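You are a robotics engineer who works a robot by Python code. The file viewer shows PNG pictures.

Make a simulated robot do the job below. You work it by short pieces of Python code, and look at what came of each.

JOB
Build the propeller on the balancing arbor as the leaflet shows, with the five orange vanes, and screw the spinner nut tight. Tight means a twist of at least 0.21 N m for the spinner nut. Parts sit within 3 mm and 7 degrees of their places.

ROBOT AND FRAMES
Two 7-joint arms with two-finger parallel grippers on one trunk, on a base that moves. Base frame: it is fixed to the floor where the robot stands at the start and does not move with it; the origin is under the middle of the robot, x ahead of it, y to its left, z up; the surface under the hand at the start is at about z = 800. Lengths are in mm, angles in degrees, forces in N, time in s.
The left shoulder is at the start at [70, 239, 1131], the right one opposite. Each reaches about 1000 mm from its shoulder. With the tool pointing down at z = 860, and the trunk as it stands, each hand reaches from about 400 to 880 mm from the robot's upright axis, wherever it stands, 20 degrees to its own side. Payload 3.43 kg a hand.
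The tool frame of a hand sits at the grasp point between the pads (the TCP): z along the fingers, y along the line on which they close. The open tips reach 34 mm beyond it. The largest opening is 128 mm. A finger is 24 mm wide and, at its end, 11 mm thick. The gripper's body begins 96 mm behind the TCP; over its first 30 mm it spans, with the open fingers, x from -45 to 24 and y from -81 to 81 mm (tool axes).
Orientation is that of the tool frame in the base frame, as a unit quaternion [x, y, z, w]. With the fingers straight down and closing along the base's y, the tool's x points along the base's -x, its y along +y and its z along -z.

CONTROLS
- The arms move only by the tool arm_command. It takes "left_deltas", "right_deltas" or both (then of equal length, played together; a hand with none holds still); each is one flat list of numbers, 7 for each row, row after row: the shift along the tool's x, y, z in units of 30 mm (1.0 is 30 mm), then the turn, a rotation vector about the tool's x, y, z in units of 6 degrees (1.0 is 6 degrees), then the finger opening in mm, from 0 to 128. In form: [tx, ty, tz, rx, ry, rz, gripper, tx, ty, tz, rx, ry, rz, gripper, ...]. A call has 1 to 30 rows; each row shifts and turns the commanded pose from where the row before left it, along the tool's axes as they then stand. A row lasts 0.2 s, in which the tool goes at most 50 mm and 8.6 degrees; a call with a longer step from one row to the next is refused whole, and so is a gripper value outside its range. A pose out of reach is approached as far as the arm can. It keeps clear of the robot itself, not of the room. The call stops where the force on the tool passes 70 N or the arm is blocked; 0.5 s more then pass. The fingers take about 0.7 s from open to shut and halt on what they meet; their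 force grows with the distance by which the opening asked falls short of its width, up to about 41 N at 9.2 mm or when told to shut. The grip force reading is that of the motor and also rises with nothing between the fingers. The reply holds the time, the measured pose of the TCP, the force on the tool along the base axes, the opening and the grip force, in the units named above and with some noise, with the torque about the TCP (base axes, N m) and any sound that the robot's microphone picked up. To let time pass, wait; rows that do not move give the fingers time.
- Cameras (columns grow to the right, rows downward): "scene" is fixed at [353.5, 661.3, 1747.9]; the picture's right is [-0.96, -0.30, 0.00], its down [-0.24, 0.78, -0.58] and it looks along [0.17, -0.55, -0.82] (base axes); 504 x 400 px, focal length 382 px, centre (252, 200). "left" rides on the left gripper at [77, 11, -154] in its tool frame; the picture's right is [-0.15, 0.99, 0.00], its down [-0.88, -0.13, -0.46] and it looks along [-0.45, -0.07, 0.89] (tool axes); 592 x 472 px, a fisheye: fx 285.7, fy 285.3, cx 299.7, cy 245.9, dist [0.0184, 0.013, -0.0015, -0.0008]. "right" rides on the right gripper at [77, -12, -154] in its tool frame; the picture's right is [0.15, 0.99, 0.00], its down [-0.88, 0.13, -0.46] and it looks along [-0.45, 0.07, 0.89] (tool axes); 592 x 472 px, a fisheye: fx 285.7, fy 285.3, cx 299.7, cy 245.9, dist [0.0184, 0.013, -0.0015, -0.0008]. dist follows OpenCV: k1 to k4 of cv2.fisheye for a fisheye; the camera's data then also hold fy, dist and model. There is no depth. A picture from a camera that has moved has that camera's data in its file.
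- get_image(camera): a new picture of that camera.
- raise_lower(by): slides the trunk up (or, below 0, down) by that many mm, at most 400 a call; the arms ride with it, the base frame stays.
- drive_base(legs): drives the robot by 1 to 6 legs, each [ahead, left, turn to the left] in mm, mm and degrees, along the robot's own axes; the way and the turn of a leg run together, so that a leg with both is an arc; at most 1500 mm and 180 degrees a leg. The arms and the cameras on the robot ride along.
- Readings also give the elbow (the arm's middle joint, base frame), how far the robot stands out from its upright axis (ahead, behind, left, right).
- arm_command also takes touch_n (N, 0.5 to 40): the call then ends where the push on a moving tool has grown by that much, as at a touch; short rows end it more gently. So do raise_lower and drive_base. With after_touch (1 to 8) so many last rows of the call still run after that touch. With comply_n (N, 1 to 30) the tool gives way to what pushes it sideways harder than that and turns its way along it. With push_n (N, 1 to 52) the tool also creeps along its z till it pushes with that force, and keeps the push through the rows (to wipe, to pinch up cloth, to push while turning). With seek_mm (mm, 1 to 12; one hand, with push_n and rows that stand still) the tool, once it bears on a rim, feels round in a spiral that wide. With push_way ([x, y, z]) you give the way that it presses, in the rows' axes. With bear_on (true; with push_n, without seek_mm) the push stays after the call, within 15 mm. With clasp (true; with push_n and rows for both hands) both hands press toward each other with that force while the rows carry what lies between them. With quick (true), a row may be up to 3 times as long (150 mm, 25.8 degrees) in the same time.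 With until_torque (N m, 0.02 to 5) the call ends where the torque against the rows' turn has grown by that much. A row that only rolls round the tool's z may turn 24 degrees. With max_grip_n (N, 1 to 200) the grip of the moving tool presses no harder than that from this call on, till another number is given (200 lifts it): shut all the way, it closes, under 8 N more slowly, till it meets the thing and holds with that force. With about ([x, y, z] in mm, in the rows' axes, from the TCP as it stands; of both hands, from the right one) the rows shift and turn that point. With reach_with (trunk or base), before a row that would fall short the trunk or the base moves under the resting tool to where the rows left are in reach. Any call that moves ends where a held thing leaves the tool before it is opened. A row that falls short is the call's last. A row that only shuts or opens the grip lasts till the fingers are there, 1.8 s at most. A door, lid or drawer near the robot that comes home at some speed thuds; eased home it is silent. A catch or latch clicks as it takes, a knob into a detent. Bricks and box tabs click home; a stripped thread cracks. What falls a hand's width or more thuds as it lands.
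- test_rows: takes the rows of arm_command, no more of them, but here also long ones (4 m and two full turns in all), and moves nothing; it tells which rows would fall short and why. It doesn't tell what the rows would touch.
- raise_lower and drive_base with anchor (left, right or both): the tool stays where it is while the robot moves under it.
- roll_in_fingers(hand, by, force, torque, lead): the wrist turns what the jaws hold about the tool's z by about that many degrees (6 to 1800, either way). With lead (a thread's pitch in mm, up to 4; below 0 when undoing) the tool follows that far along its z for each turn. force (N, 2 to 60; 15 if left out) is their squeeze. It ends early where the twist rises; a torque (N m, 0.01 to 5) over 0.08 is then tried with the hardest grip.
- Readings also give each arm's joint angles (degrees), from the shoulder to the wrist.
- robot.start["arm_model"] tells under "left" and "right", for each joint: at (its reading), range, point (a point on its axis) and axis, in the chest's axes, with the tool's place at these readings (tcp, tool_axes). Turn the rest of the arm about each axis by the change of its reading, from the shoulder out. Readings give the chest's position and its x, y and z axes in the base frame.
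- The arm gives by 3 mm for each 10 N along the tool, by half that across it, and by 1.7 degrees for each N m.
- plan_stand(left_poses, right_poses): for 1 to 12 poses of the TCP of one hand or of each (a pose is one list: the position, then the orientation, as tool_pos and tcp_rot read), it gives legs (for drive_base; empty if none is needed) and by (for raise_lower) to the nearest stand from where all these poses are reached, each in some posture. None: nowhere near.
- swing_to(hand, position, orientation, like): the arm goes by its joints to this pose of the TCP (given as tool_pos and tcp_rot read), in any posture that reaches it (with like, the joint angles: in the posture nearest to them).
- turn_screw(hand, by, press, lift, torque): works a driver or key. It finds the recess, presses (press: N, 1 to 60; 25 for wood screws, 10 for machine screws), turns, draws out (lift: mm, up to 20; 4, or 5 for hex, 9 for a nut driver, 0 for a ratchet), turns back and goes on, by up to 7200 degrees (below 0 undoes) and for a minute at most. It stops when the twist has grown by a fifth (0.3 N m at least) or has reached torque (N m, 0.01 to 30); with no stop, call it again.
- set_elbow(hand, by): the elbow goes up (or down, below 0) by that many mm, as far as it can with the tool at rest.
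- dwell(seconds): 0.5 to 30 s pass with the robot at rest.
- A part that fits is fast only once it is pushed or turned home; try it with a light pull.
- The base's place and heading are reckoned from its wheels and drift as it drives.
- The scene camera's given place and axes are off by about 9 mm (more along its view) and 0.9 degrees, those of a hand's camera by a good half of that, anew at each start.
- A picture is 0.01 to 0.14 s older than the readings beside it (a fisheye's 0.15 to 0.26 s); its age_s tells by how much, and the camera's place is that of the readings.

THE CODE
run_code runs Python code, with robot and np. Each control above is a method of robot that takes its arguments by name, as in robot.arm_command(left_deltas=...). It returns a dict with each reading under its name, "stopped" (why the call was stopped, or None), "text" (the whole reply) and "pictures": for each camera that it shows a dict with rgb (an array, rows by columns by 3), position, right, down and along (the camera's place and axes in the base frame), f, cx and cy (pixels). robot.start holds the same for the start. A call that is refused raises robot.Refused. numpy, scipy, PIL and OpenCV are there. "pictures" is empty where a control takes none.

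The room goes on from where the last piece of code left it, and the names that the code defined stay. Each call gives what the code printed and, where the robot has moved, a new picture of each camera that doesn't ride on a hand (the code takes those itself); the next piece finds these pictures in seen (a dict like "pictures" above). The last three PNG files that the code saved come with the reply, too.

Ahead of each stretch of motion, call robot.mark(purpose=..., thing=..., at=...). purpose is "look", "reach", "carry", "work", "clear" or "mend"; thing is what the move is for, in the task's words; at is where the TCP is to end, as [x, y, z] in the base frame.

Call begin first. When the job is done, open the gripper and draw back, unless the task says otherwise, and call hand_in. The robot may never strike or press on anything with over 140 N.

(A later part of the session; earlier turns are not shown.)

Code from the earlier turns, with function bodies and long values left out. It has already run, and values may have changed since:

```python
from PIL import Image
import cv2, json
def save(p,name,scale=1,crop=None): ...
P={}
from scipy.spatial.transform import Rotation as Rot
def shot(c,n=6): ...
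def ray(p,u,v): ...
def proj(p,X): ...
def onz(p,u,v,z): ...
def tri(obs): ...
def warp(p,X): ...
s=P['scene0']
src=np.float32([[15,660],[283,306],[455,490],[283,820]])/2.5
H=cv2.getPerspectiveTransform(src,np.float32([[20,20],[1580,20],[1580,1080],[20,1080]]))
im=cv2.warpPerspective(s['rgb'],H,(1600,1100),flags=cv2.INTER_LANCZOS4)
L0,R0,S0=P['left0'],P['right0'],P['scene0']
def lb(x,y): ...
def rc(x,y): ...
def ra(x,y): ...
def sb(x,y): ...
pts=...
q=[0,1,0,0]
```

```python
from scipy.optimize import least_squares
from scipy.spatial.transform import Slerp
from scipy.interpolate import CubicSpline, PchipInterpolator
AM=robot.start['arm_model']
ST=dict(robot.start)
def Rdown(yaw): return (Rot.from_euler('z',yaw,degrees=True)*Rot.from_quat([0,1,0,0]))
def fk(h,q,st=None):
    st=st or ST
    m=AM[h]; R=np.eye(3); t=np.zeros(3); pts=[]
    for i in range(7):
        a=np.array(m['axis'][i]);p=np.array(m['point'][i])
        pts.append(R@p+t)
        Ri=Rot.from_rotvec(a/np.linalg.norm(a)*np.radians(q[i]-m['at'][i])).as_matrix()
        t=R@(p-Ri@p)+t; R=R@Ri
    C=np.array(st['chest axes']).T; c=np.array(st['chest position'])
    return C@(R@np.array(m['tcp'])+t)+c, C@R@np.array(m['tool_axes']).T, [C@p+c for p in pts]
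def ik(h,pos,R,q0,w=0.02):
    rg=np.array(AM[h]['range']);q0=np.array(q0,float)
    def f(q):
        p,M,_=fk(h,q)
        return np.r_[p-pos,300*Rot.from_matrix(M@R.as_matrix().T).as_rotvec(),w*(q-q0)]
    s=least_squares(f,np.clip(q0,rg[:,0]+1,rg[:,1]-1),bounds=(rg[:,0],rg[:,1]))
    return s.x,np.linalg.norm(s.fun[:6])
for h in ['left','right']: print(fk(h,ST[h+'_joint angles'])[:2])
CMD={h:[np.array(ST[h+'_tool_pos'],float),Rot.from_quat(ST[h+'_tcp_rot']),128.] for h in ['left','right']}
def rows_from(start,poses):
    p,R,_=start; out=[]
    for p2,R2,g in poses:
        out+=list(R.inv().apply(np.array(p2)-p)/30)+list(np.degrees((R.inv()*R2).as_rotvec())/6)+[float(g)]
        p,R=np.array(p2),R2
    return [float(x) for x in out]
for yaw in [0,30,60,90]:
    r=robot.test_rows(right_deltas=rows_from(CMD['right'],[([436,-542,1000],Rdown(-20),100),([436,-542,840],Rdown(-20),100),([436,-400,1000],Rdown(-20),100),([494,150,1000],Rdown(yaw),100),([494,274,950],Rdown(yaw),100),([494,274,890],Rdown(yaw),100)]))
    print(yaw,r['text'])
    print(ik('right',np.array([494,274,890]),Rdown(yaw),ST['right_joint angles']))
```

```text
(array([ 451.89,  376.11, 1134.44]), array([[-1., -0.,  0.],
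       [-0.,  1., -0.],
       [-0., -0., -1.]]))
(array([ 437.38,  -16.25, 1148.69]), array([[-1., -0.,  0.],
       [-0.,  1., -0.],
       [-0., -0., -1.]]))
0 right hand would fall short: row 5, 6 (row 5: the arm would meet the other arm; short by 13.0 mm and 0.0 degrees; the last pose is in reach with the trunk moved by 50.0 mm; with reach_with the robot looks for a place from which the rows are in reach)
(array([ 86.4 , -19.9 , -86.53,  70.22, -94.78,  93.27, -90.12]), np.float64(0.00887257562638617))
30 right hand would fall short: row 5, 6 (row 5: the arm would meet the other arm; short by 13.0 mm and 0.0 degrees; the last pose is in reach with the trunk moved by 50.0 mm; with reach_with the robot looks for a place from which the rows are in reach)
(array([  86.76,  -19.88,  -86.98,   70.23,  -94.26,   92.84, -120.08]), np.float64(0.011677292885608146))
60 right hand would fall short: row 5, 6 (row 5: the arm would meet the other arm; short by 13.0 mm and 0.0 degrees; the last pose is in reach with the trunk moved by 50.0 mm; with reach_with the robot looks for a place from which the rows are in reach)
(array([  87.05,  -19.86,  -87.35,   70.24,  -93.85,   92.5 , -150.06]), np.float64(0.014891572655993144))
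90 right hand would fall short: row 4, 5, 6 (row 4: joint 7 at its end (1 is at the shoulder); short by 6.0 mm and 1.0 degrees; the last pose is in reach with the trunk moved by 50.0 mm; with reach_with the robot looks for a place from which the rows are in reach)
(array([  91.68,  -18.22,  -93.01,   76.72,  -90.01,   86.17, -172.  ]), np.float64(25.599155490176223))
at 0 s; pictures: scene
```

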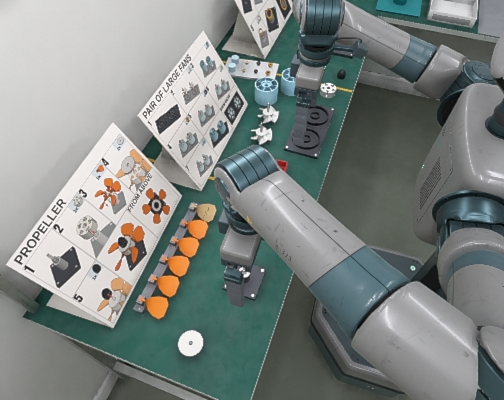

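```python
def path(start,wps,n=None,v=42.,w=7.5,ease=True):
    # wps: list of (pos,R,grip); smooth curve through them, eased at both ends
    pts=[start]+list(wps)
    X=np.array([np.array(p[0],float) for p in pts]); G=np.array([p[2] for p in pts],float)
    Rs=Rot.concatenate([p[1] for p in pts])
    seg=[max(np.linalg.norm(X[i+1]-X[i])/v,np.degrees((Rs[i].inv()*Rs[i+1]).magnitude())/w,1e-3) for i in range(len(pts)-1)]
    T=np.r_[0,np.cumsum(seg)]
    fx=PchipInterpolator(T,X); fr=Slerp(T,Rs)
    tt=np.linspace(0,T[-1],600); xx=fx(tt); rr=fr(tt)
    ds=np.maximum(np.linalg.norm(np.diff(xx,axis=0),axis=1)/v,np.degrees((rr[:-1].inv()*rr[1:]).magnitude())/w)+1e-9
    S=np.r_[0,np.cumsum(ds)]
    if n is None: n=int(np.ceil(S[-1]+(2.0 if ease else 0)))
    sp=np.ones(n)
    if ease: sp=np.minimum(1,np.minimum(np.arange(1,n+1),np.arange(n,0,-1))/3)
    u=np.cumsum(sp)/sp.sum()*S[-1]; t=np.clip(np.interp(u,S,tt),0,T[-1])
    return [(fx(a),fr(a),float(np.interp(a,T,G))) for a in t]
LOG=[]
def yaw_of(R): 
    m=R.as_matrix(); return np.degrees(np.arctan2(-m[0,1],m[1,1]))
def upd(r,hs=('left','right'),quiet=False):
    ST.update({k:v for k,v in r.items() if k!='pictures'}); LOG.append({k:v for k,v in r.items() if k!='pictures'})
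    if quiet: return
    print('t',r.get('t'),'stopped:',r['stopped'],{k:v for k,v in r.items() if k not in robot.start})
    for h in hs:
        if h+'_tool_pos' not in r: continue
        R=Rot.from_quat(r[h+'_tcp_rot'])
        print(' ',h,r[h+'_tool_pos'],'yaw %.2f'%yaw_of(R),'zax',np.round(R.as_matrix()[:2,2]*57.3,2),'F',r[h+'_force'],'M',r[h+'_moment'],'open',r[h+'_opening'],'gf',r[h+'_grasp_force'],'\n    q',r[h+'_joint angles'])
def cur(h): return [np.array(ST[h+'_tool_pos'],float),Rot.from_quat(ST[h+'_tcp_rot']),CMD[h][2]]
def go(left=None,right=None,n=None,v=42.,w=7.5,ease=True,test=False,meas=False,**kw):
    W={h:x for h,x in (('left',left),('right',right)) if x}
    s={h:(cur(h) if meas else CMD[h]) for h in W}
    if n is None: n=max(len(path(s[h],W[h],None,v,w,ease)) for h in W)
    a={h+'_deltas':rows_from(s[h],path(s[h],W[h],n,v,w,ease)) for h in W}
    if test:
        t=robot.test_rows(**a)['text']; print(n,'rows:',t); return t
    r=robot.arm_command(**a,**kw); upd(r,list(W))
    for h in W:
        CMD[h]=[np.array(W[h][-1][0],float),W[h][-1][1],W[h][-1][2]]
        if r['stopped']: CMD[h]=cur(h)
    return r
Lw=[([510,365,975],Rdown(0),128)]; Rw=[([438,-330,1060],Rdown(-5),115),([436,-542,935],Rdown(-10),100)]
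t=go(left=Lw,right=Rw,test=True)
if 'short' not in t:
    robot.mark(purpose='reach',thing='hub',at=[436,-542,935])
    r=go(left=Lw,right=Rw); print(r['text'])
    P['L1']=shot('left');P['R1']=shot('right')
    save(P['L1'],'a.png',2.5);save(P['R1'],'b.png',2.5)
```

```text
16 rows: every row is in reach
t 5.0 stopped: None {"left joints allow a turn about the tool's z of": [220.0, -140.0], "right joints allow a turn about the tool's z of": [310.0, -20.0]}
  left [506.9, 363.2, 976.9] yaw 0.11 zax [-0.11 -0.  ] F [-0.1, 0.3, -0.1] M [-0.01, 0.01, 0.02] open 127.9 gf 0.1 
    q [-34.3, 131.5, 25.9, 117.4, 115.1, -62.4, 42.8]
  right [434.3, -542.2, 932.9] yaw -10.10 zax [-0.24 -0.09] F [-0.3, -0.6, 1.0] M [0.02, 0.02, -0.01] open 99.4 gf 0.0 
    q [90.6, 87.5, -83.9, 114.7, -87.2, 96.1, -142.6]
t: 5.0
left_tool_pos: [506.9, 363.2, 976.9]
left_tcp_rot: [-0.001, 1.0, 0.0, -0.001]
left_force: [-0.1, 0.3, -0.1]
left_moment: [-0.01, 0.01, 0.02]
left_opening: 127.9
left_grasp_force: 0.1
left_joint angles: [-34.3, 131.5, 25.9, 117.4, 115.1, -62.4, 42.8]
left_elbow: [261.8, 550.8, 1356.6]
right_tool_pos: [434.3, -542.2, 932.9]
right_tcp_rot: [0.088, 0.996, -0.001, -0.002]
right_force: [-0.3, -0.6, 1.0]
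right_moment: [0.02, 0.02, -0.01]
right_opening: 99.4
right_grasp_force: 0.0
right_joint angles: [90.6, 87.5, -83.9, 114.7, -87.2, 96.1, -142.6]
right_elbow: [121.3, -668.4, 1133.9]
left joints allow a turn about the tool's z of: [220.0, -140.0]
right joints allow a turn about the tool's z of: [310.0, -20.0]
trunk travel left (down, up): [-611.0, 329.0]
robot x, y, heading: [1.0, -0.7, 0.0]
stands out: [566.0, 299.0, 638.0, 737.0]
chest position: [1.9, -1.8, 1130.3]
chest axes: [[1.0, 0.0, -0.0027], [0.0, 1.0, 0.0007], [0.0027, -0.0007, 1.0]]
at 5 s; pictures: scene, a.png, b.png
```

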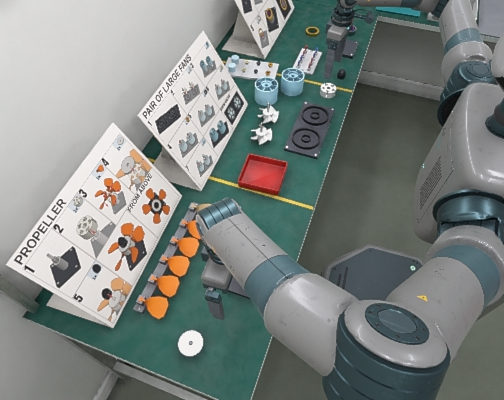

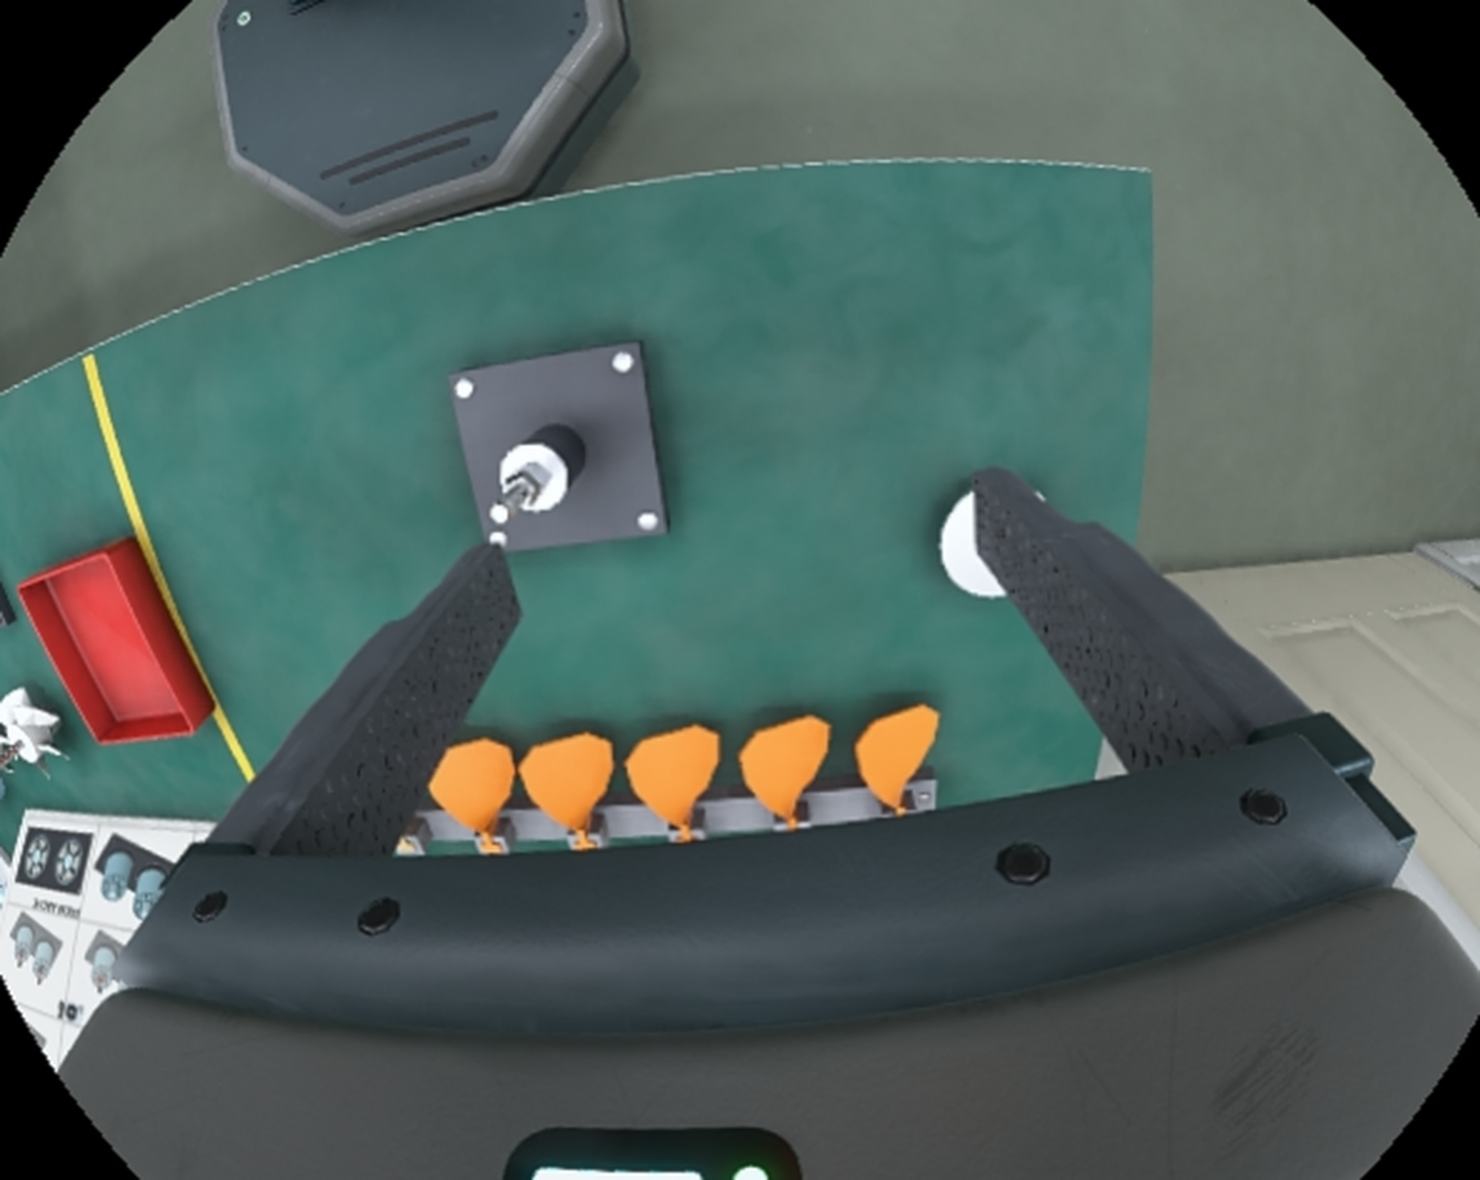

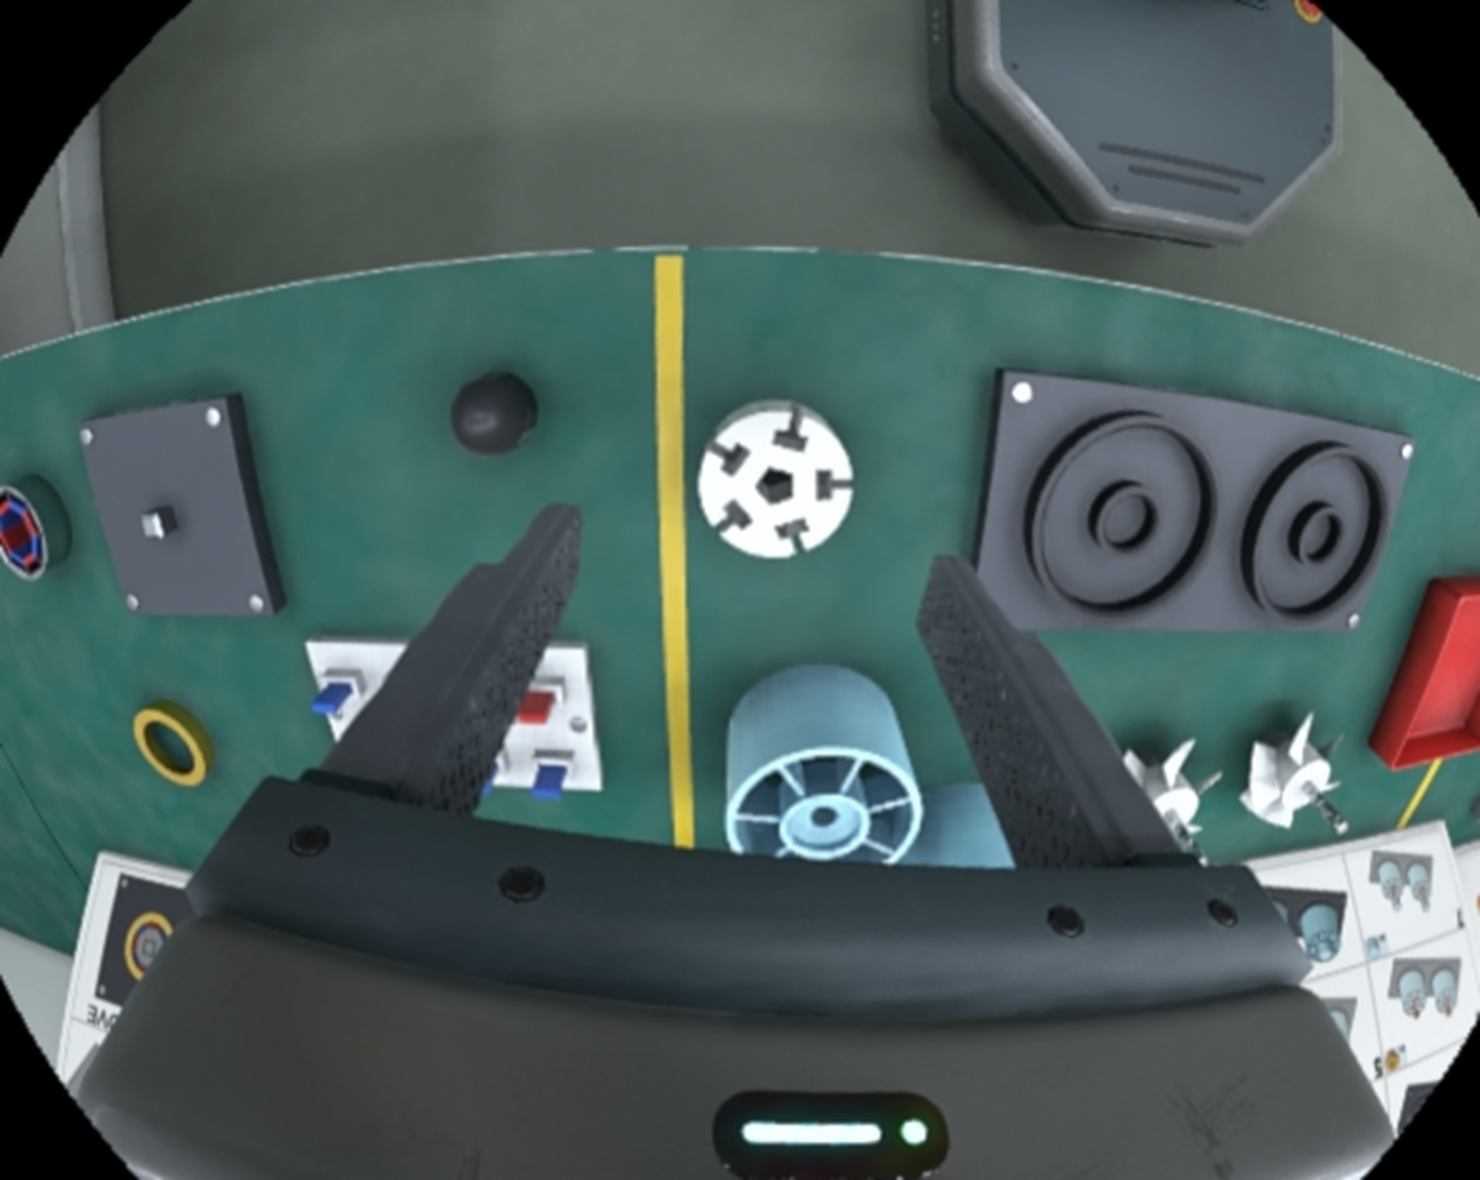

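```python
from PIL import ImageDraw
def ortho(p,c,z,half=45,sc=12,grid=10,name=None,polys=()):
    # view from above: image right = +y, image down = +x
    n=int(2*half*sc); a=(np.arange(n)+.5)/sc-half
    X=np.zeros((n,n,3)); X[...,0]=c[0]+a[:,None]; X[...,1]=c[1]+a[None,:]; X[...,2]=z
    im=Image.fromarray(warp(p,X)); d=ImageDraw.Draw(im)
    if grid:
        for x in np.arange(np.ceil((c[0]-half)/grid)*grid,c[0]+half,grid):
            v=(x-c[0]+half)*sc; d.text((2,v),'%d'%x,fill=(255,255,0))
            for y in np.arange(np.ceil((c[1]-half)/grid)*grid,c[1]+half,grid):
                u=(y-c[1]+half)*sc; d.text((u,2),'%d'%y,fill=(255,255,0)); d.line([u-4,v,u+4,v],fill=(255,0,0)); d.line([u,v-4,u,v+4],fill=(255,0,0))
    for pl in polys:
        pl=np.array(pl,float); 
        if pl.shape[1]==3:
            pl=p['position']+(pl-p['position'])*((z-p['position'][2])/(pl[:,2]-p['position'][2]))[:,None]
        d.line([((q[1]-c[1]+half)*sc,(q[0]-c[0]+half)*sc) for q in pl],fill=(255,0,255))
    if name: im.save(name)
    return im
def side(ims,name):
    W=sum(i.width for i in ims);Hh=max(i.height for i in ims);o=Image.new('RGB',(W,Hh));x=0
    for i in ims:o.paste(i,(x,0));x+=i.width
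    o.save(name)
ortho(P['R1'],(434,-540),825,name='a.png')
side([ortho(P[k],(496,272),853,half=26,sc=14) for k in ['L1','left0']],'b.png')
save(P['L1'],'c.png',20,(185,160,245,225))
```

```text
at 5 s; pictures: a.png, b.png, c.png
```

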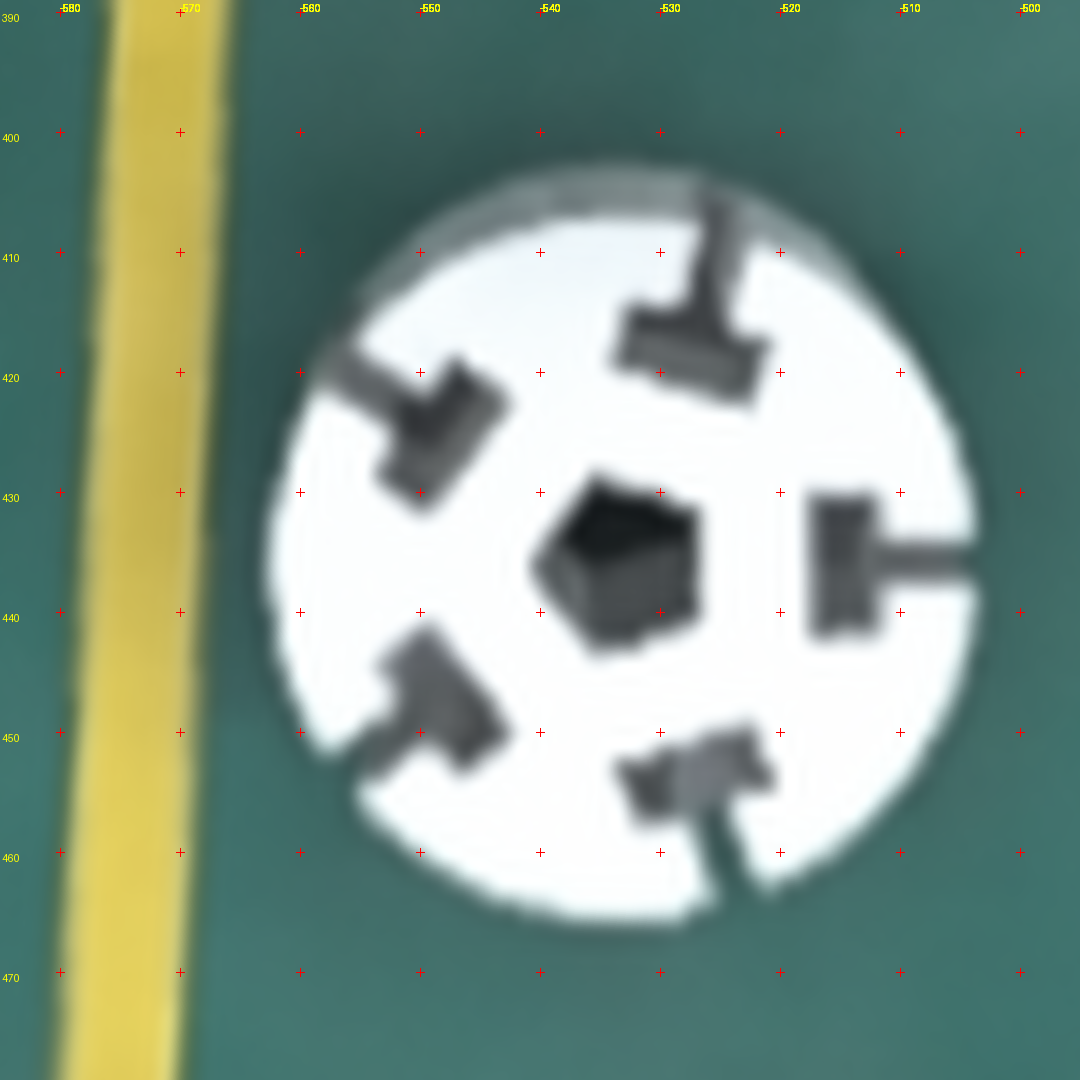

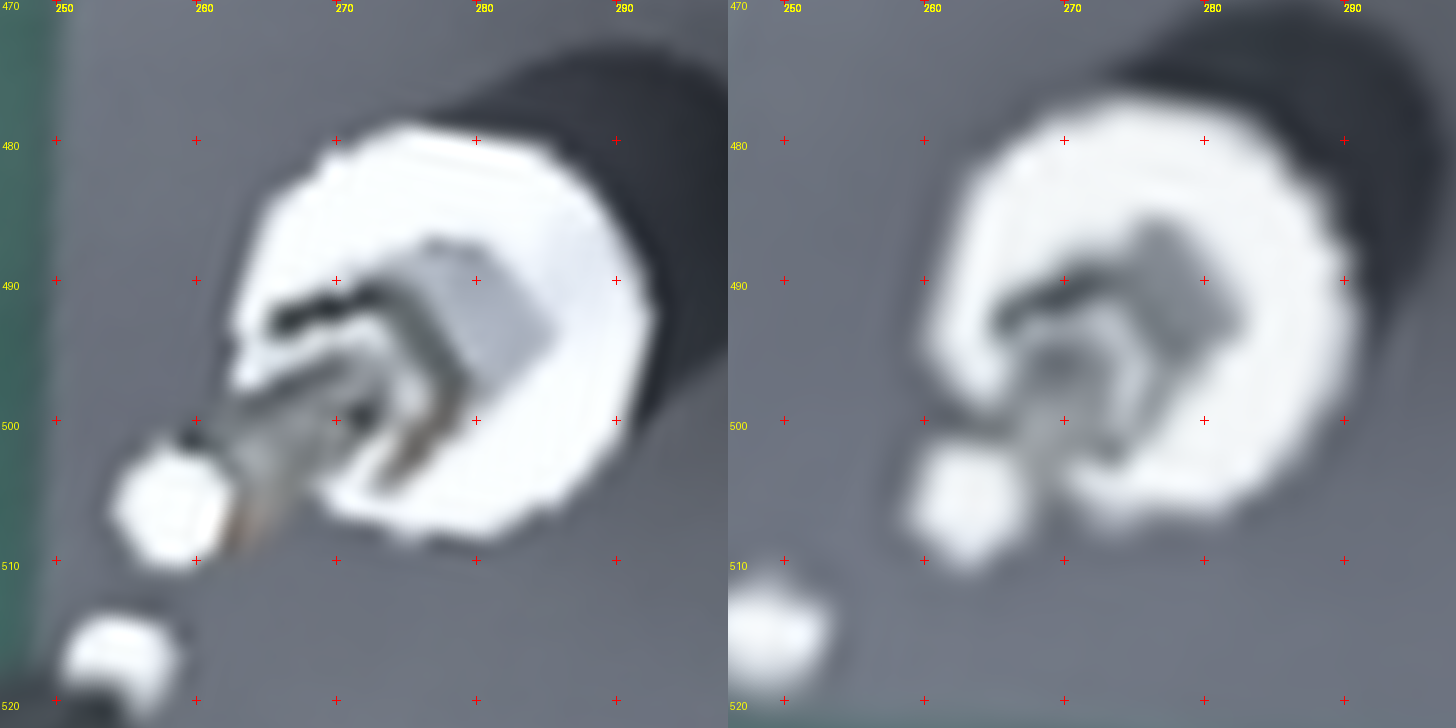

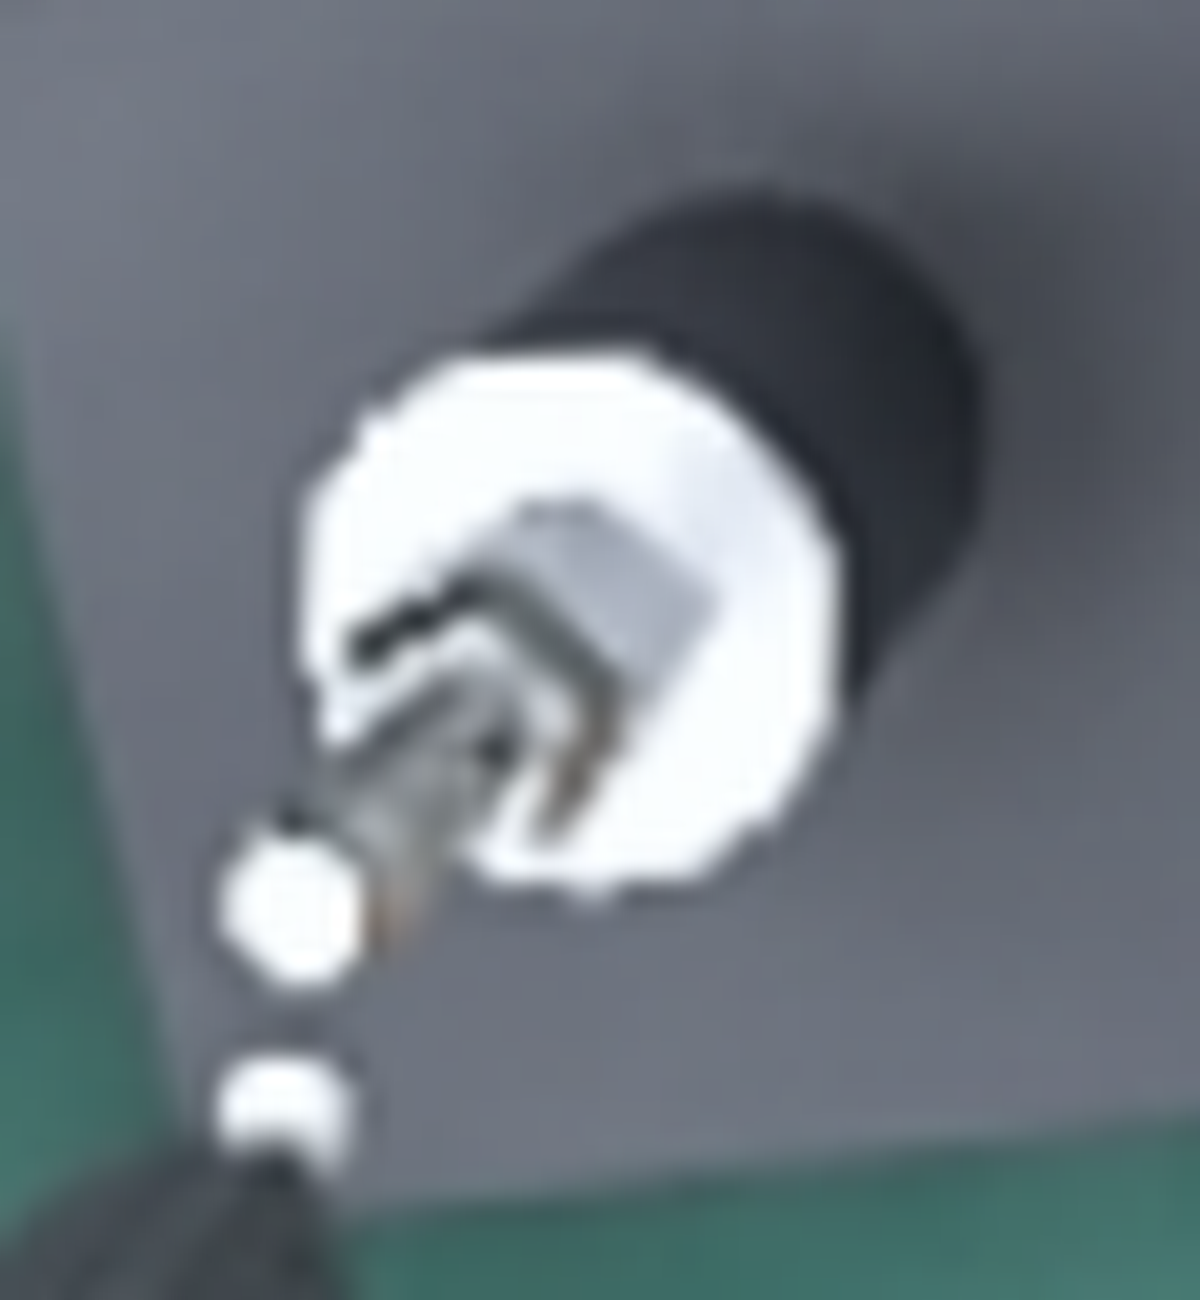

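```python
for i in range(3):
    r=robot.get_image(camera='right'); p=r['pictures']['right']; print(p['position'],p['right']*100,p['along']*100,r['taken'])
def mount(p,st,h):
    R=Rot.from_quat(st[h+'_tcp_rot']).as_matrix(); t=np.array(st[h+'_tool_pos'])
    return R.T@(p['position']-t), R.T@np.array([p['right'],p['down'],p['along']]).T
np.set_printoptions(precision=4)
for k,st,h in [('left0',robot.start,'left'),('L1',LOG[0],'left'),('right0',robot.start,'right'),('R1',LOG[0],'right')]:
    a,b=mount(P[k],st,h); print(k,a,b.T.ravel())
np.set_printoptions(precision=2)
def zoom(p,box,sc,lines=(),pts=()):
    im=Image.fromarray(np.clip(p['rgb'],0,255).astype(np.uint8)).crop(box); im=im.resize((im.width*sc,im.height*sc),Image.BICUBIC); d=ImageDraw.Draw(im)
    f=lambda uv:((uv[0]-box[0]+.5)*sc,(uv[1]-box[1]+.5)*sc)
    for l in lines: d.line([f(a) for a in proj(p,np.array(l))],fill=(255,0,255))
    for a in pts:
        u,v=f(proj(p,a)); d.line([u-5,v,u+5,v],fill=(255,0,0)); d.line([u,v-5,u,v+5],fill=(255,0,0))
    return im
def fingers(st,h):
    R=Rot.from_quat(st[h+'_tcp_rot']); t=np.array(st[h+'_tool_pos']);o=st[h+'_opening']/2
    return [R.apply([[12,s*o,-30],[12,s*o,0],[12,s*o,34],[-12,s*o,34],[-12,s*o,0],[-12,s*o,-30]])+t for s in (-1,1)]
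zoom(P['R1'],(170,180,430,330),6,fingers(LOG[0],'right')).save('a.png')
zoom(P['L1'],(150,170,450,320),5,fingers(LOG[0],'left')).save('b.png')
```

```text
[ 358.1 -540.6 1087.3] [ 2.89 99.96  0.04] [ 45.3   -1.28 -89.15] 
[ 358.1 -540.6 1087.3] [ 2.89 99.96  0.04] [ 45.3   -1.28 -89.15] 
[ 358.1 -540.6 1087.3] [ 2.89 99.96  0.04] [ 45.3   -1.28 -89.15] 
left0 [  78.2788   10.55   -153.3212] [-0.1468  0.9892 -0.0006 -0.8811 -0.131  -0.4543 -0.4496 -0.0661  0.8908]
L1 [  77.1785   13.9541 -153.0459] [-0.1472  0.9891 -0.0009 -0.88   -0.1314 -0.4564 -0.4515 -0.0664  0.8897]
right0 [  77.9068  -13.2068 -153.3184] [ 0.1481  0.989  -0.0014 -0.8795  0.131  -0.4574 -0.4522  0.069   0.8893]
R1 [  75.8876  -12.1472 -154.084 ] [ 0.1468  0.9892 -0.0022 -0.8801  0.1297 -0.4569 -0.4516  0.0689  0.8896]
at 5 s; pictures: a.png, b.png
```

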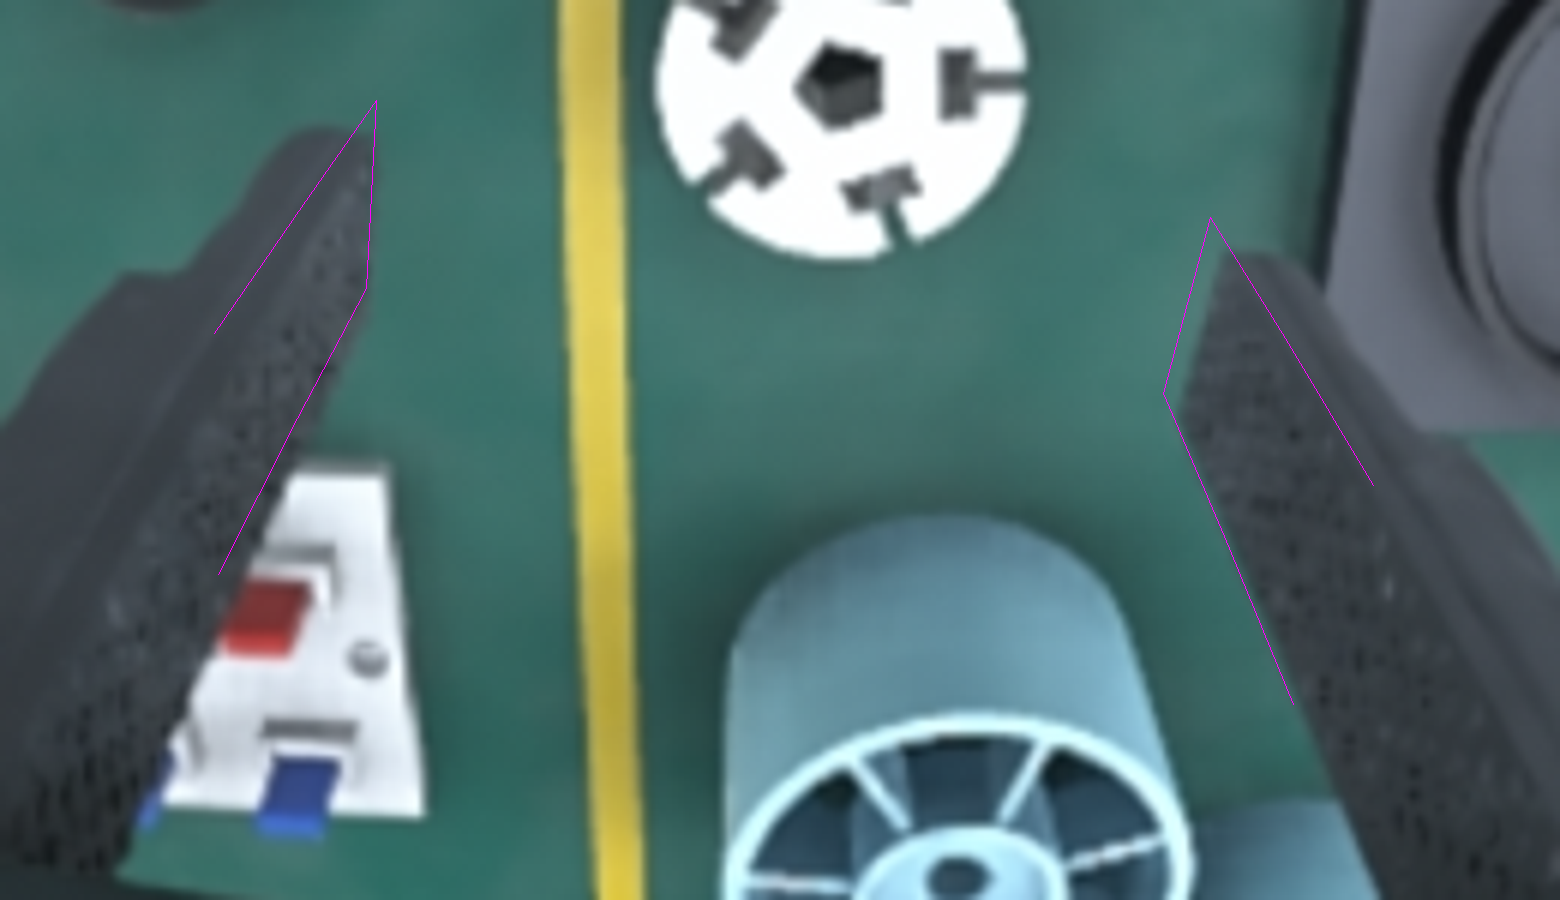

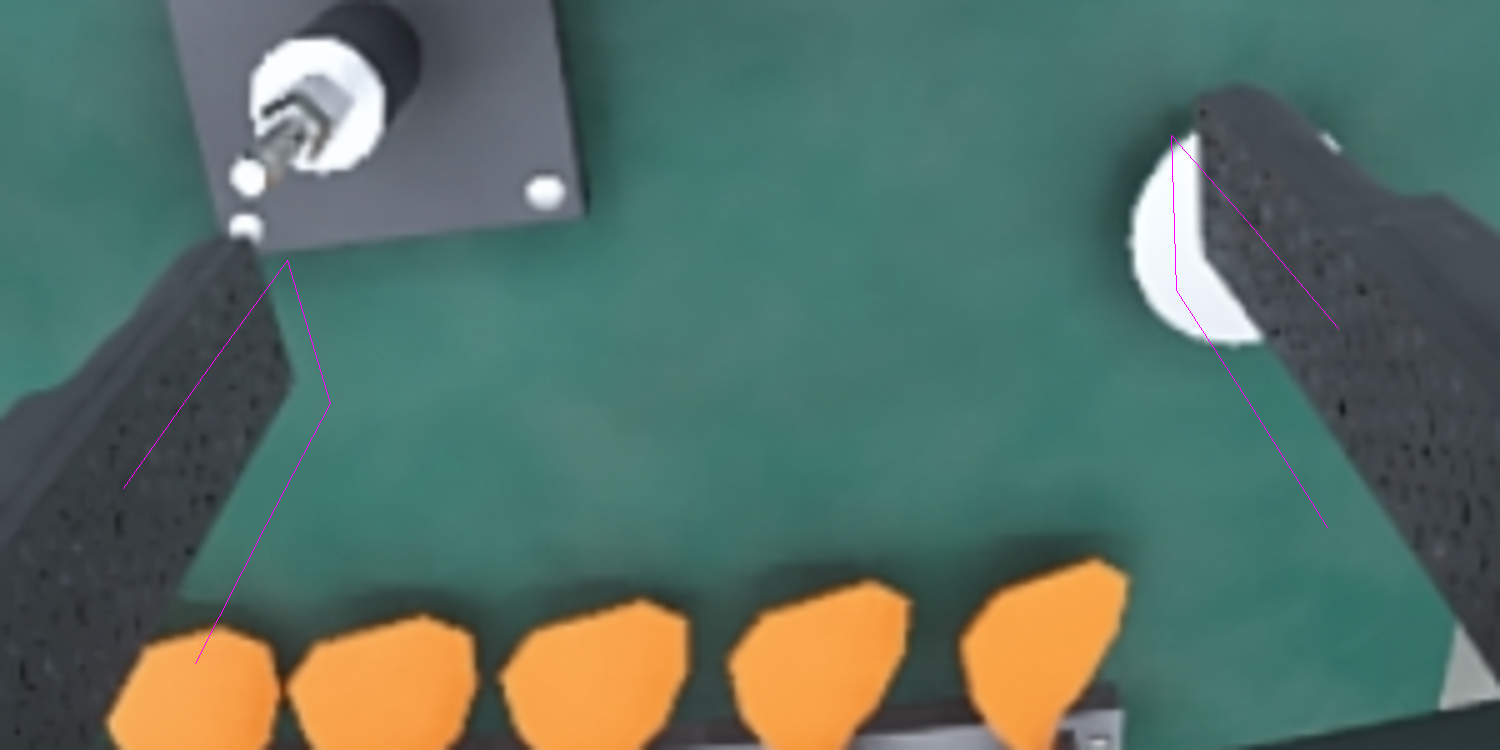

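```python
for i in range(2):
    r=robot.dwell(seconds=0.5); upd(r,quiet=True)
    print(r['left_tool_pos'],r['left_tcp_rot'],r['right_tool_pos'],r['right_tcp_rot'],r['chest position'],r['left_force'],r['right_force'])
    for c in ['left','right']:
        p=robot.get_image(camera=c)['pictures'][c]; print('   ',p['position'],p['right']*100,p['along']*100)
print(P['L1']['position'],P['L1']['right']*100,P['L1']['along']*100)
```

```text
[506.9, 363.2, 976.9] [-0.001, 1.0, 0.0, -0.001] [434.3, -542.1, 933.1] [0.088, 0.996, -0.001, -0.002] [1.9, -1.8, 1130.3] [1.2, -0.4, -0.8] [-0.5, -1.0, -0.2]
    [ 430.1  377.  1130.1] [14.52 98.94  0.05] [ 44.97  -6.56 -89.07]
    [ 358.1 -540.5 1087.4] [ 2.88 99.96  0.05] [ 45.29  -1.26 -89.15]
[506.9, 363.2, 976.8] [0.0, 1.0, 0.0, -0.001] [434.3, -542.1, 933.0] [0.088, 0.996, -0.001, -0.002] [1.9, -1.8, 1130.3] [-0.8, 0.0, 1.1] [-0.2, -0.7, -0.1]
    [ 430.1  377.  1130. ] [14.53 98.93  0.05] [ 44.96  -6.56 -89.08]
    [ 358.1 -540.5 1087.4] [ 2.88 99.96  0.06] [ 45.29  -1.26 -89.15]
[ 430.   377.  1130.1] [14.52 98.94  0.06] [ 44.99  -6.55 -89.06]
at 6 s; pictures: scene
```

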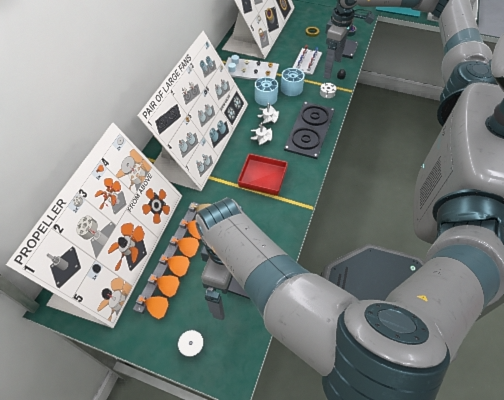

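```python
def blob(p,u,v,r=4,dark=False,it=4):
    g=np.asarray(p['rgb'],np.float32).mean(2)
    if dark: g=255-g
    for _ in range(it):
        a=np.arange(-r,r+.01,.25); U,V=np.meshgrid(u+a,v+a); m=np.hypot(U-u,V-v)<=r
        w=cv2.remap(g,U.astype(np.float32),V.astype(np.float32),cv2.INTER_LINEAR)
        lo=np.percentile(w[m],25);hi=w[m].max(); w=np.clip((w-lo)/(hi-lo)-.35,0,.35)*m
        u,v=(w*U).sum()/w.sum(),(w*V).sum()/w.sum()
    return np.array([u,v])
d25=lambda x,y:(x/2.5-.5,y/2.5-.5)
OBS={}
def add(k,n,uv,r=None,dark=False):
    OBS[(k,n)]=blob(P[k],*uv,r,dark) if r else np.array(uv,float)
for n,(l,r_,s_) in pts.items():
    rr={'shoulder':None,'tip':None,'disc':None}.get(n,4)
    add('left0',n,lb(*l),rr); add('right0',n,ra(*r_),rr)
for n,xy in {'b1':(464,388),'b2':(623,362),'b3':(648,521)}.items(): add('L1',n,d25(*xy),5.5)
add('L1','tip',(185+293/20-.5,160+912/20-.5)); add('L1','shoulder',(185+569/20-.5,160+617/20-.5))
for n,xy in {'f1':(216,302),'f2':(486,321),'f3':(474,458),'f4':(219,426)}.items(): add('right0',n,d25(*xy),3.5)
for n,xy in {'f1':(1022,392),'f2':(1407,451),'f3':(1354,621)}.items(): add('R1',n,d25(*xy),5 if n=='f1' else 3.5)
for n,xy in {'f2':(97,491),'f3':(136,591)}.items(): add('left0',n,d25(*xy),3)
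add('right0','hub',rc(598,486)); add('R1','hub',proj(P['R1'],[436.2,-533.1,825]))
add('right0','estop',d25(957,7)); 
add('left0','tape1',d25(245,387)); add('L1','tape1',d25(88,357)); add('right0','tape1',d25(786,299))
add('right0','tape2',d25(110,248)); add('R1','tape2',d25(668,256))
add('left0','corner',d25(1023,268)); add('L1','corner',d25(1151,171)); add('right0','corner',d25(1370,487))
add('left0','led',d25(303,74),4); add('L1','led',d25(244,18),4)
del OBS[('right0','estop')]
SC={'left':[blob(P['L1'],*d25(*a),r=9,dark=True) for a in [(210,907),(378,916),(1023,863),(1263,806)]],
    'right':[blob(P['R1'],*d25(*a),r=9,dark=True) for a in [(309,840),(521,884),(1065,921),(1222,912)]]}
print(SC)
def zg(p,box,sc,gain=1.):
    im=Image.fromarray(np.clip(p['rgb']*gain,0,255).astype(np.uint8)).crop(box); return im.resize((im.width*sc,im.height*sc),Image.BICUBIC)
side([zg(P['left0'],(175,205,225,265),14,1.6),zg(P['left0'],(375,175,425,235),14,1.6)],'a.png')
side([zg(P['right0'],(185,190,235,250),14,1.6),zg(P['right0'],(370,210,420,270),14,1.6)],'b.png')
side([zg(P['R1'],(200,190,250,250),14,1.6),zg(P['R1'],(350,210,400,270),14,1.6)],'c.png')
```

```text
{'left': [array([ 84.47, 361.05]), array([151.98, 364.86]), array([406.69, 344.49]), array([503.24, 321.53])], 'right': [array([124.21, 335.13]), array([208.23, 352.37]), array([425.01, 366.98]), array([487.65, 363.68])]}
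at 6 s; pictures: a.png, b.png, c.png
```

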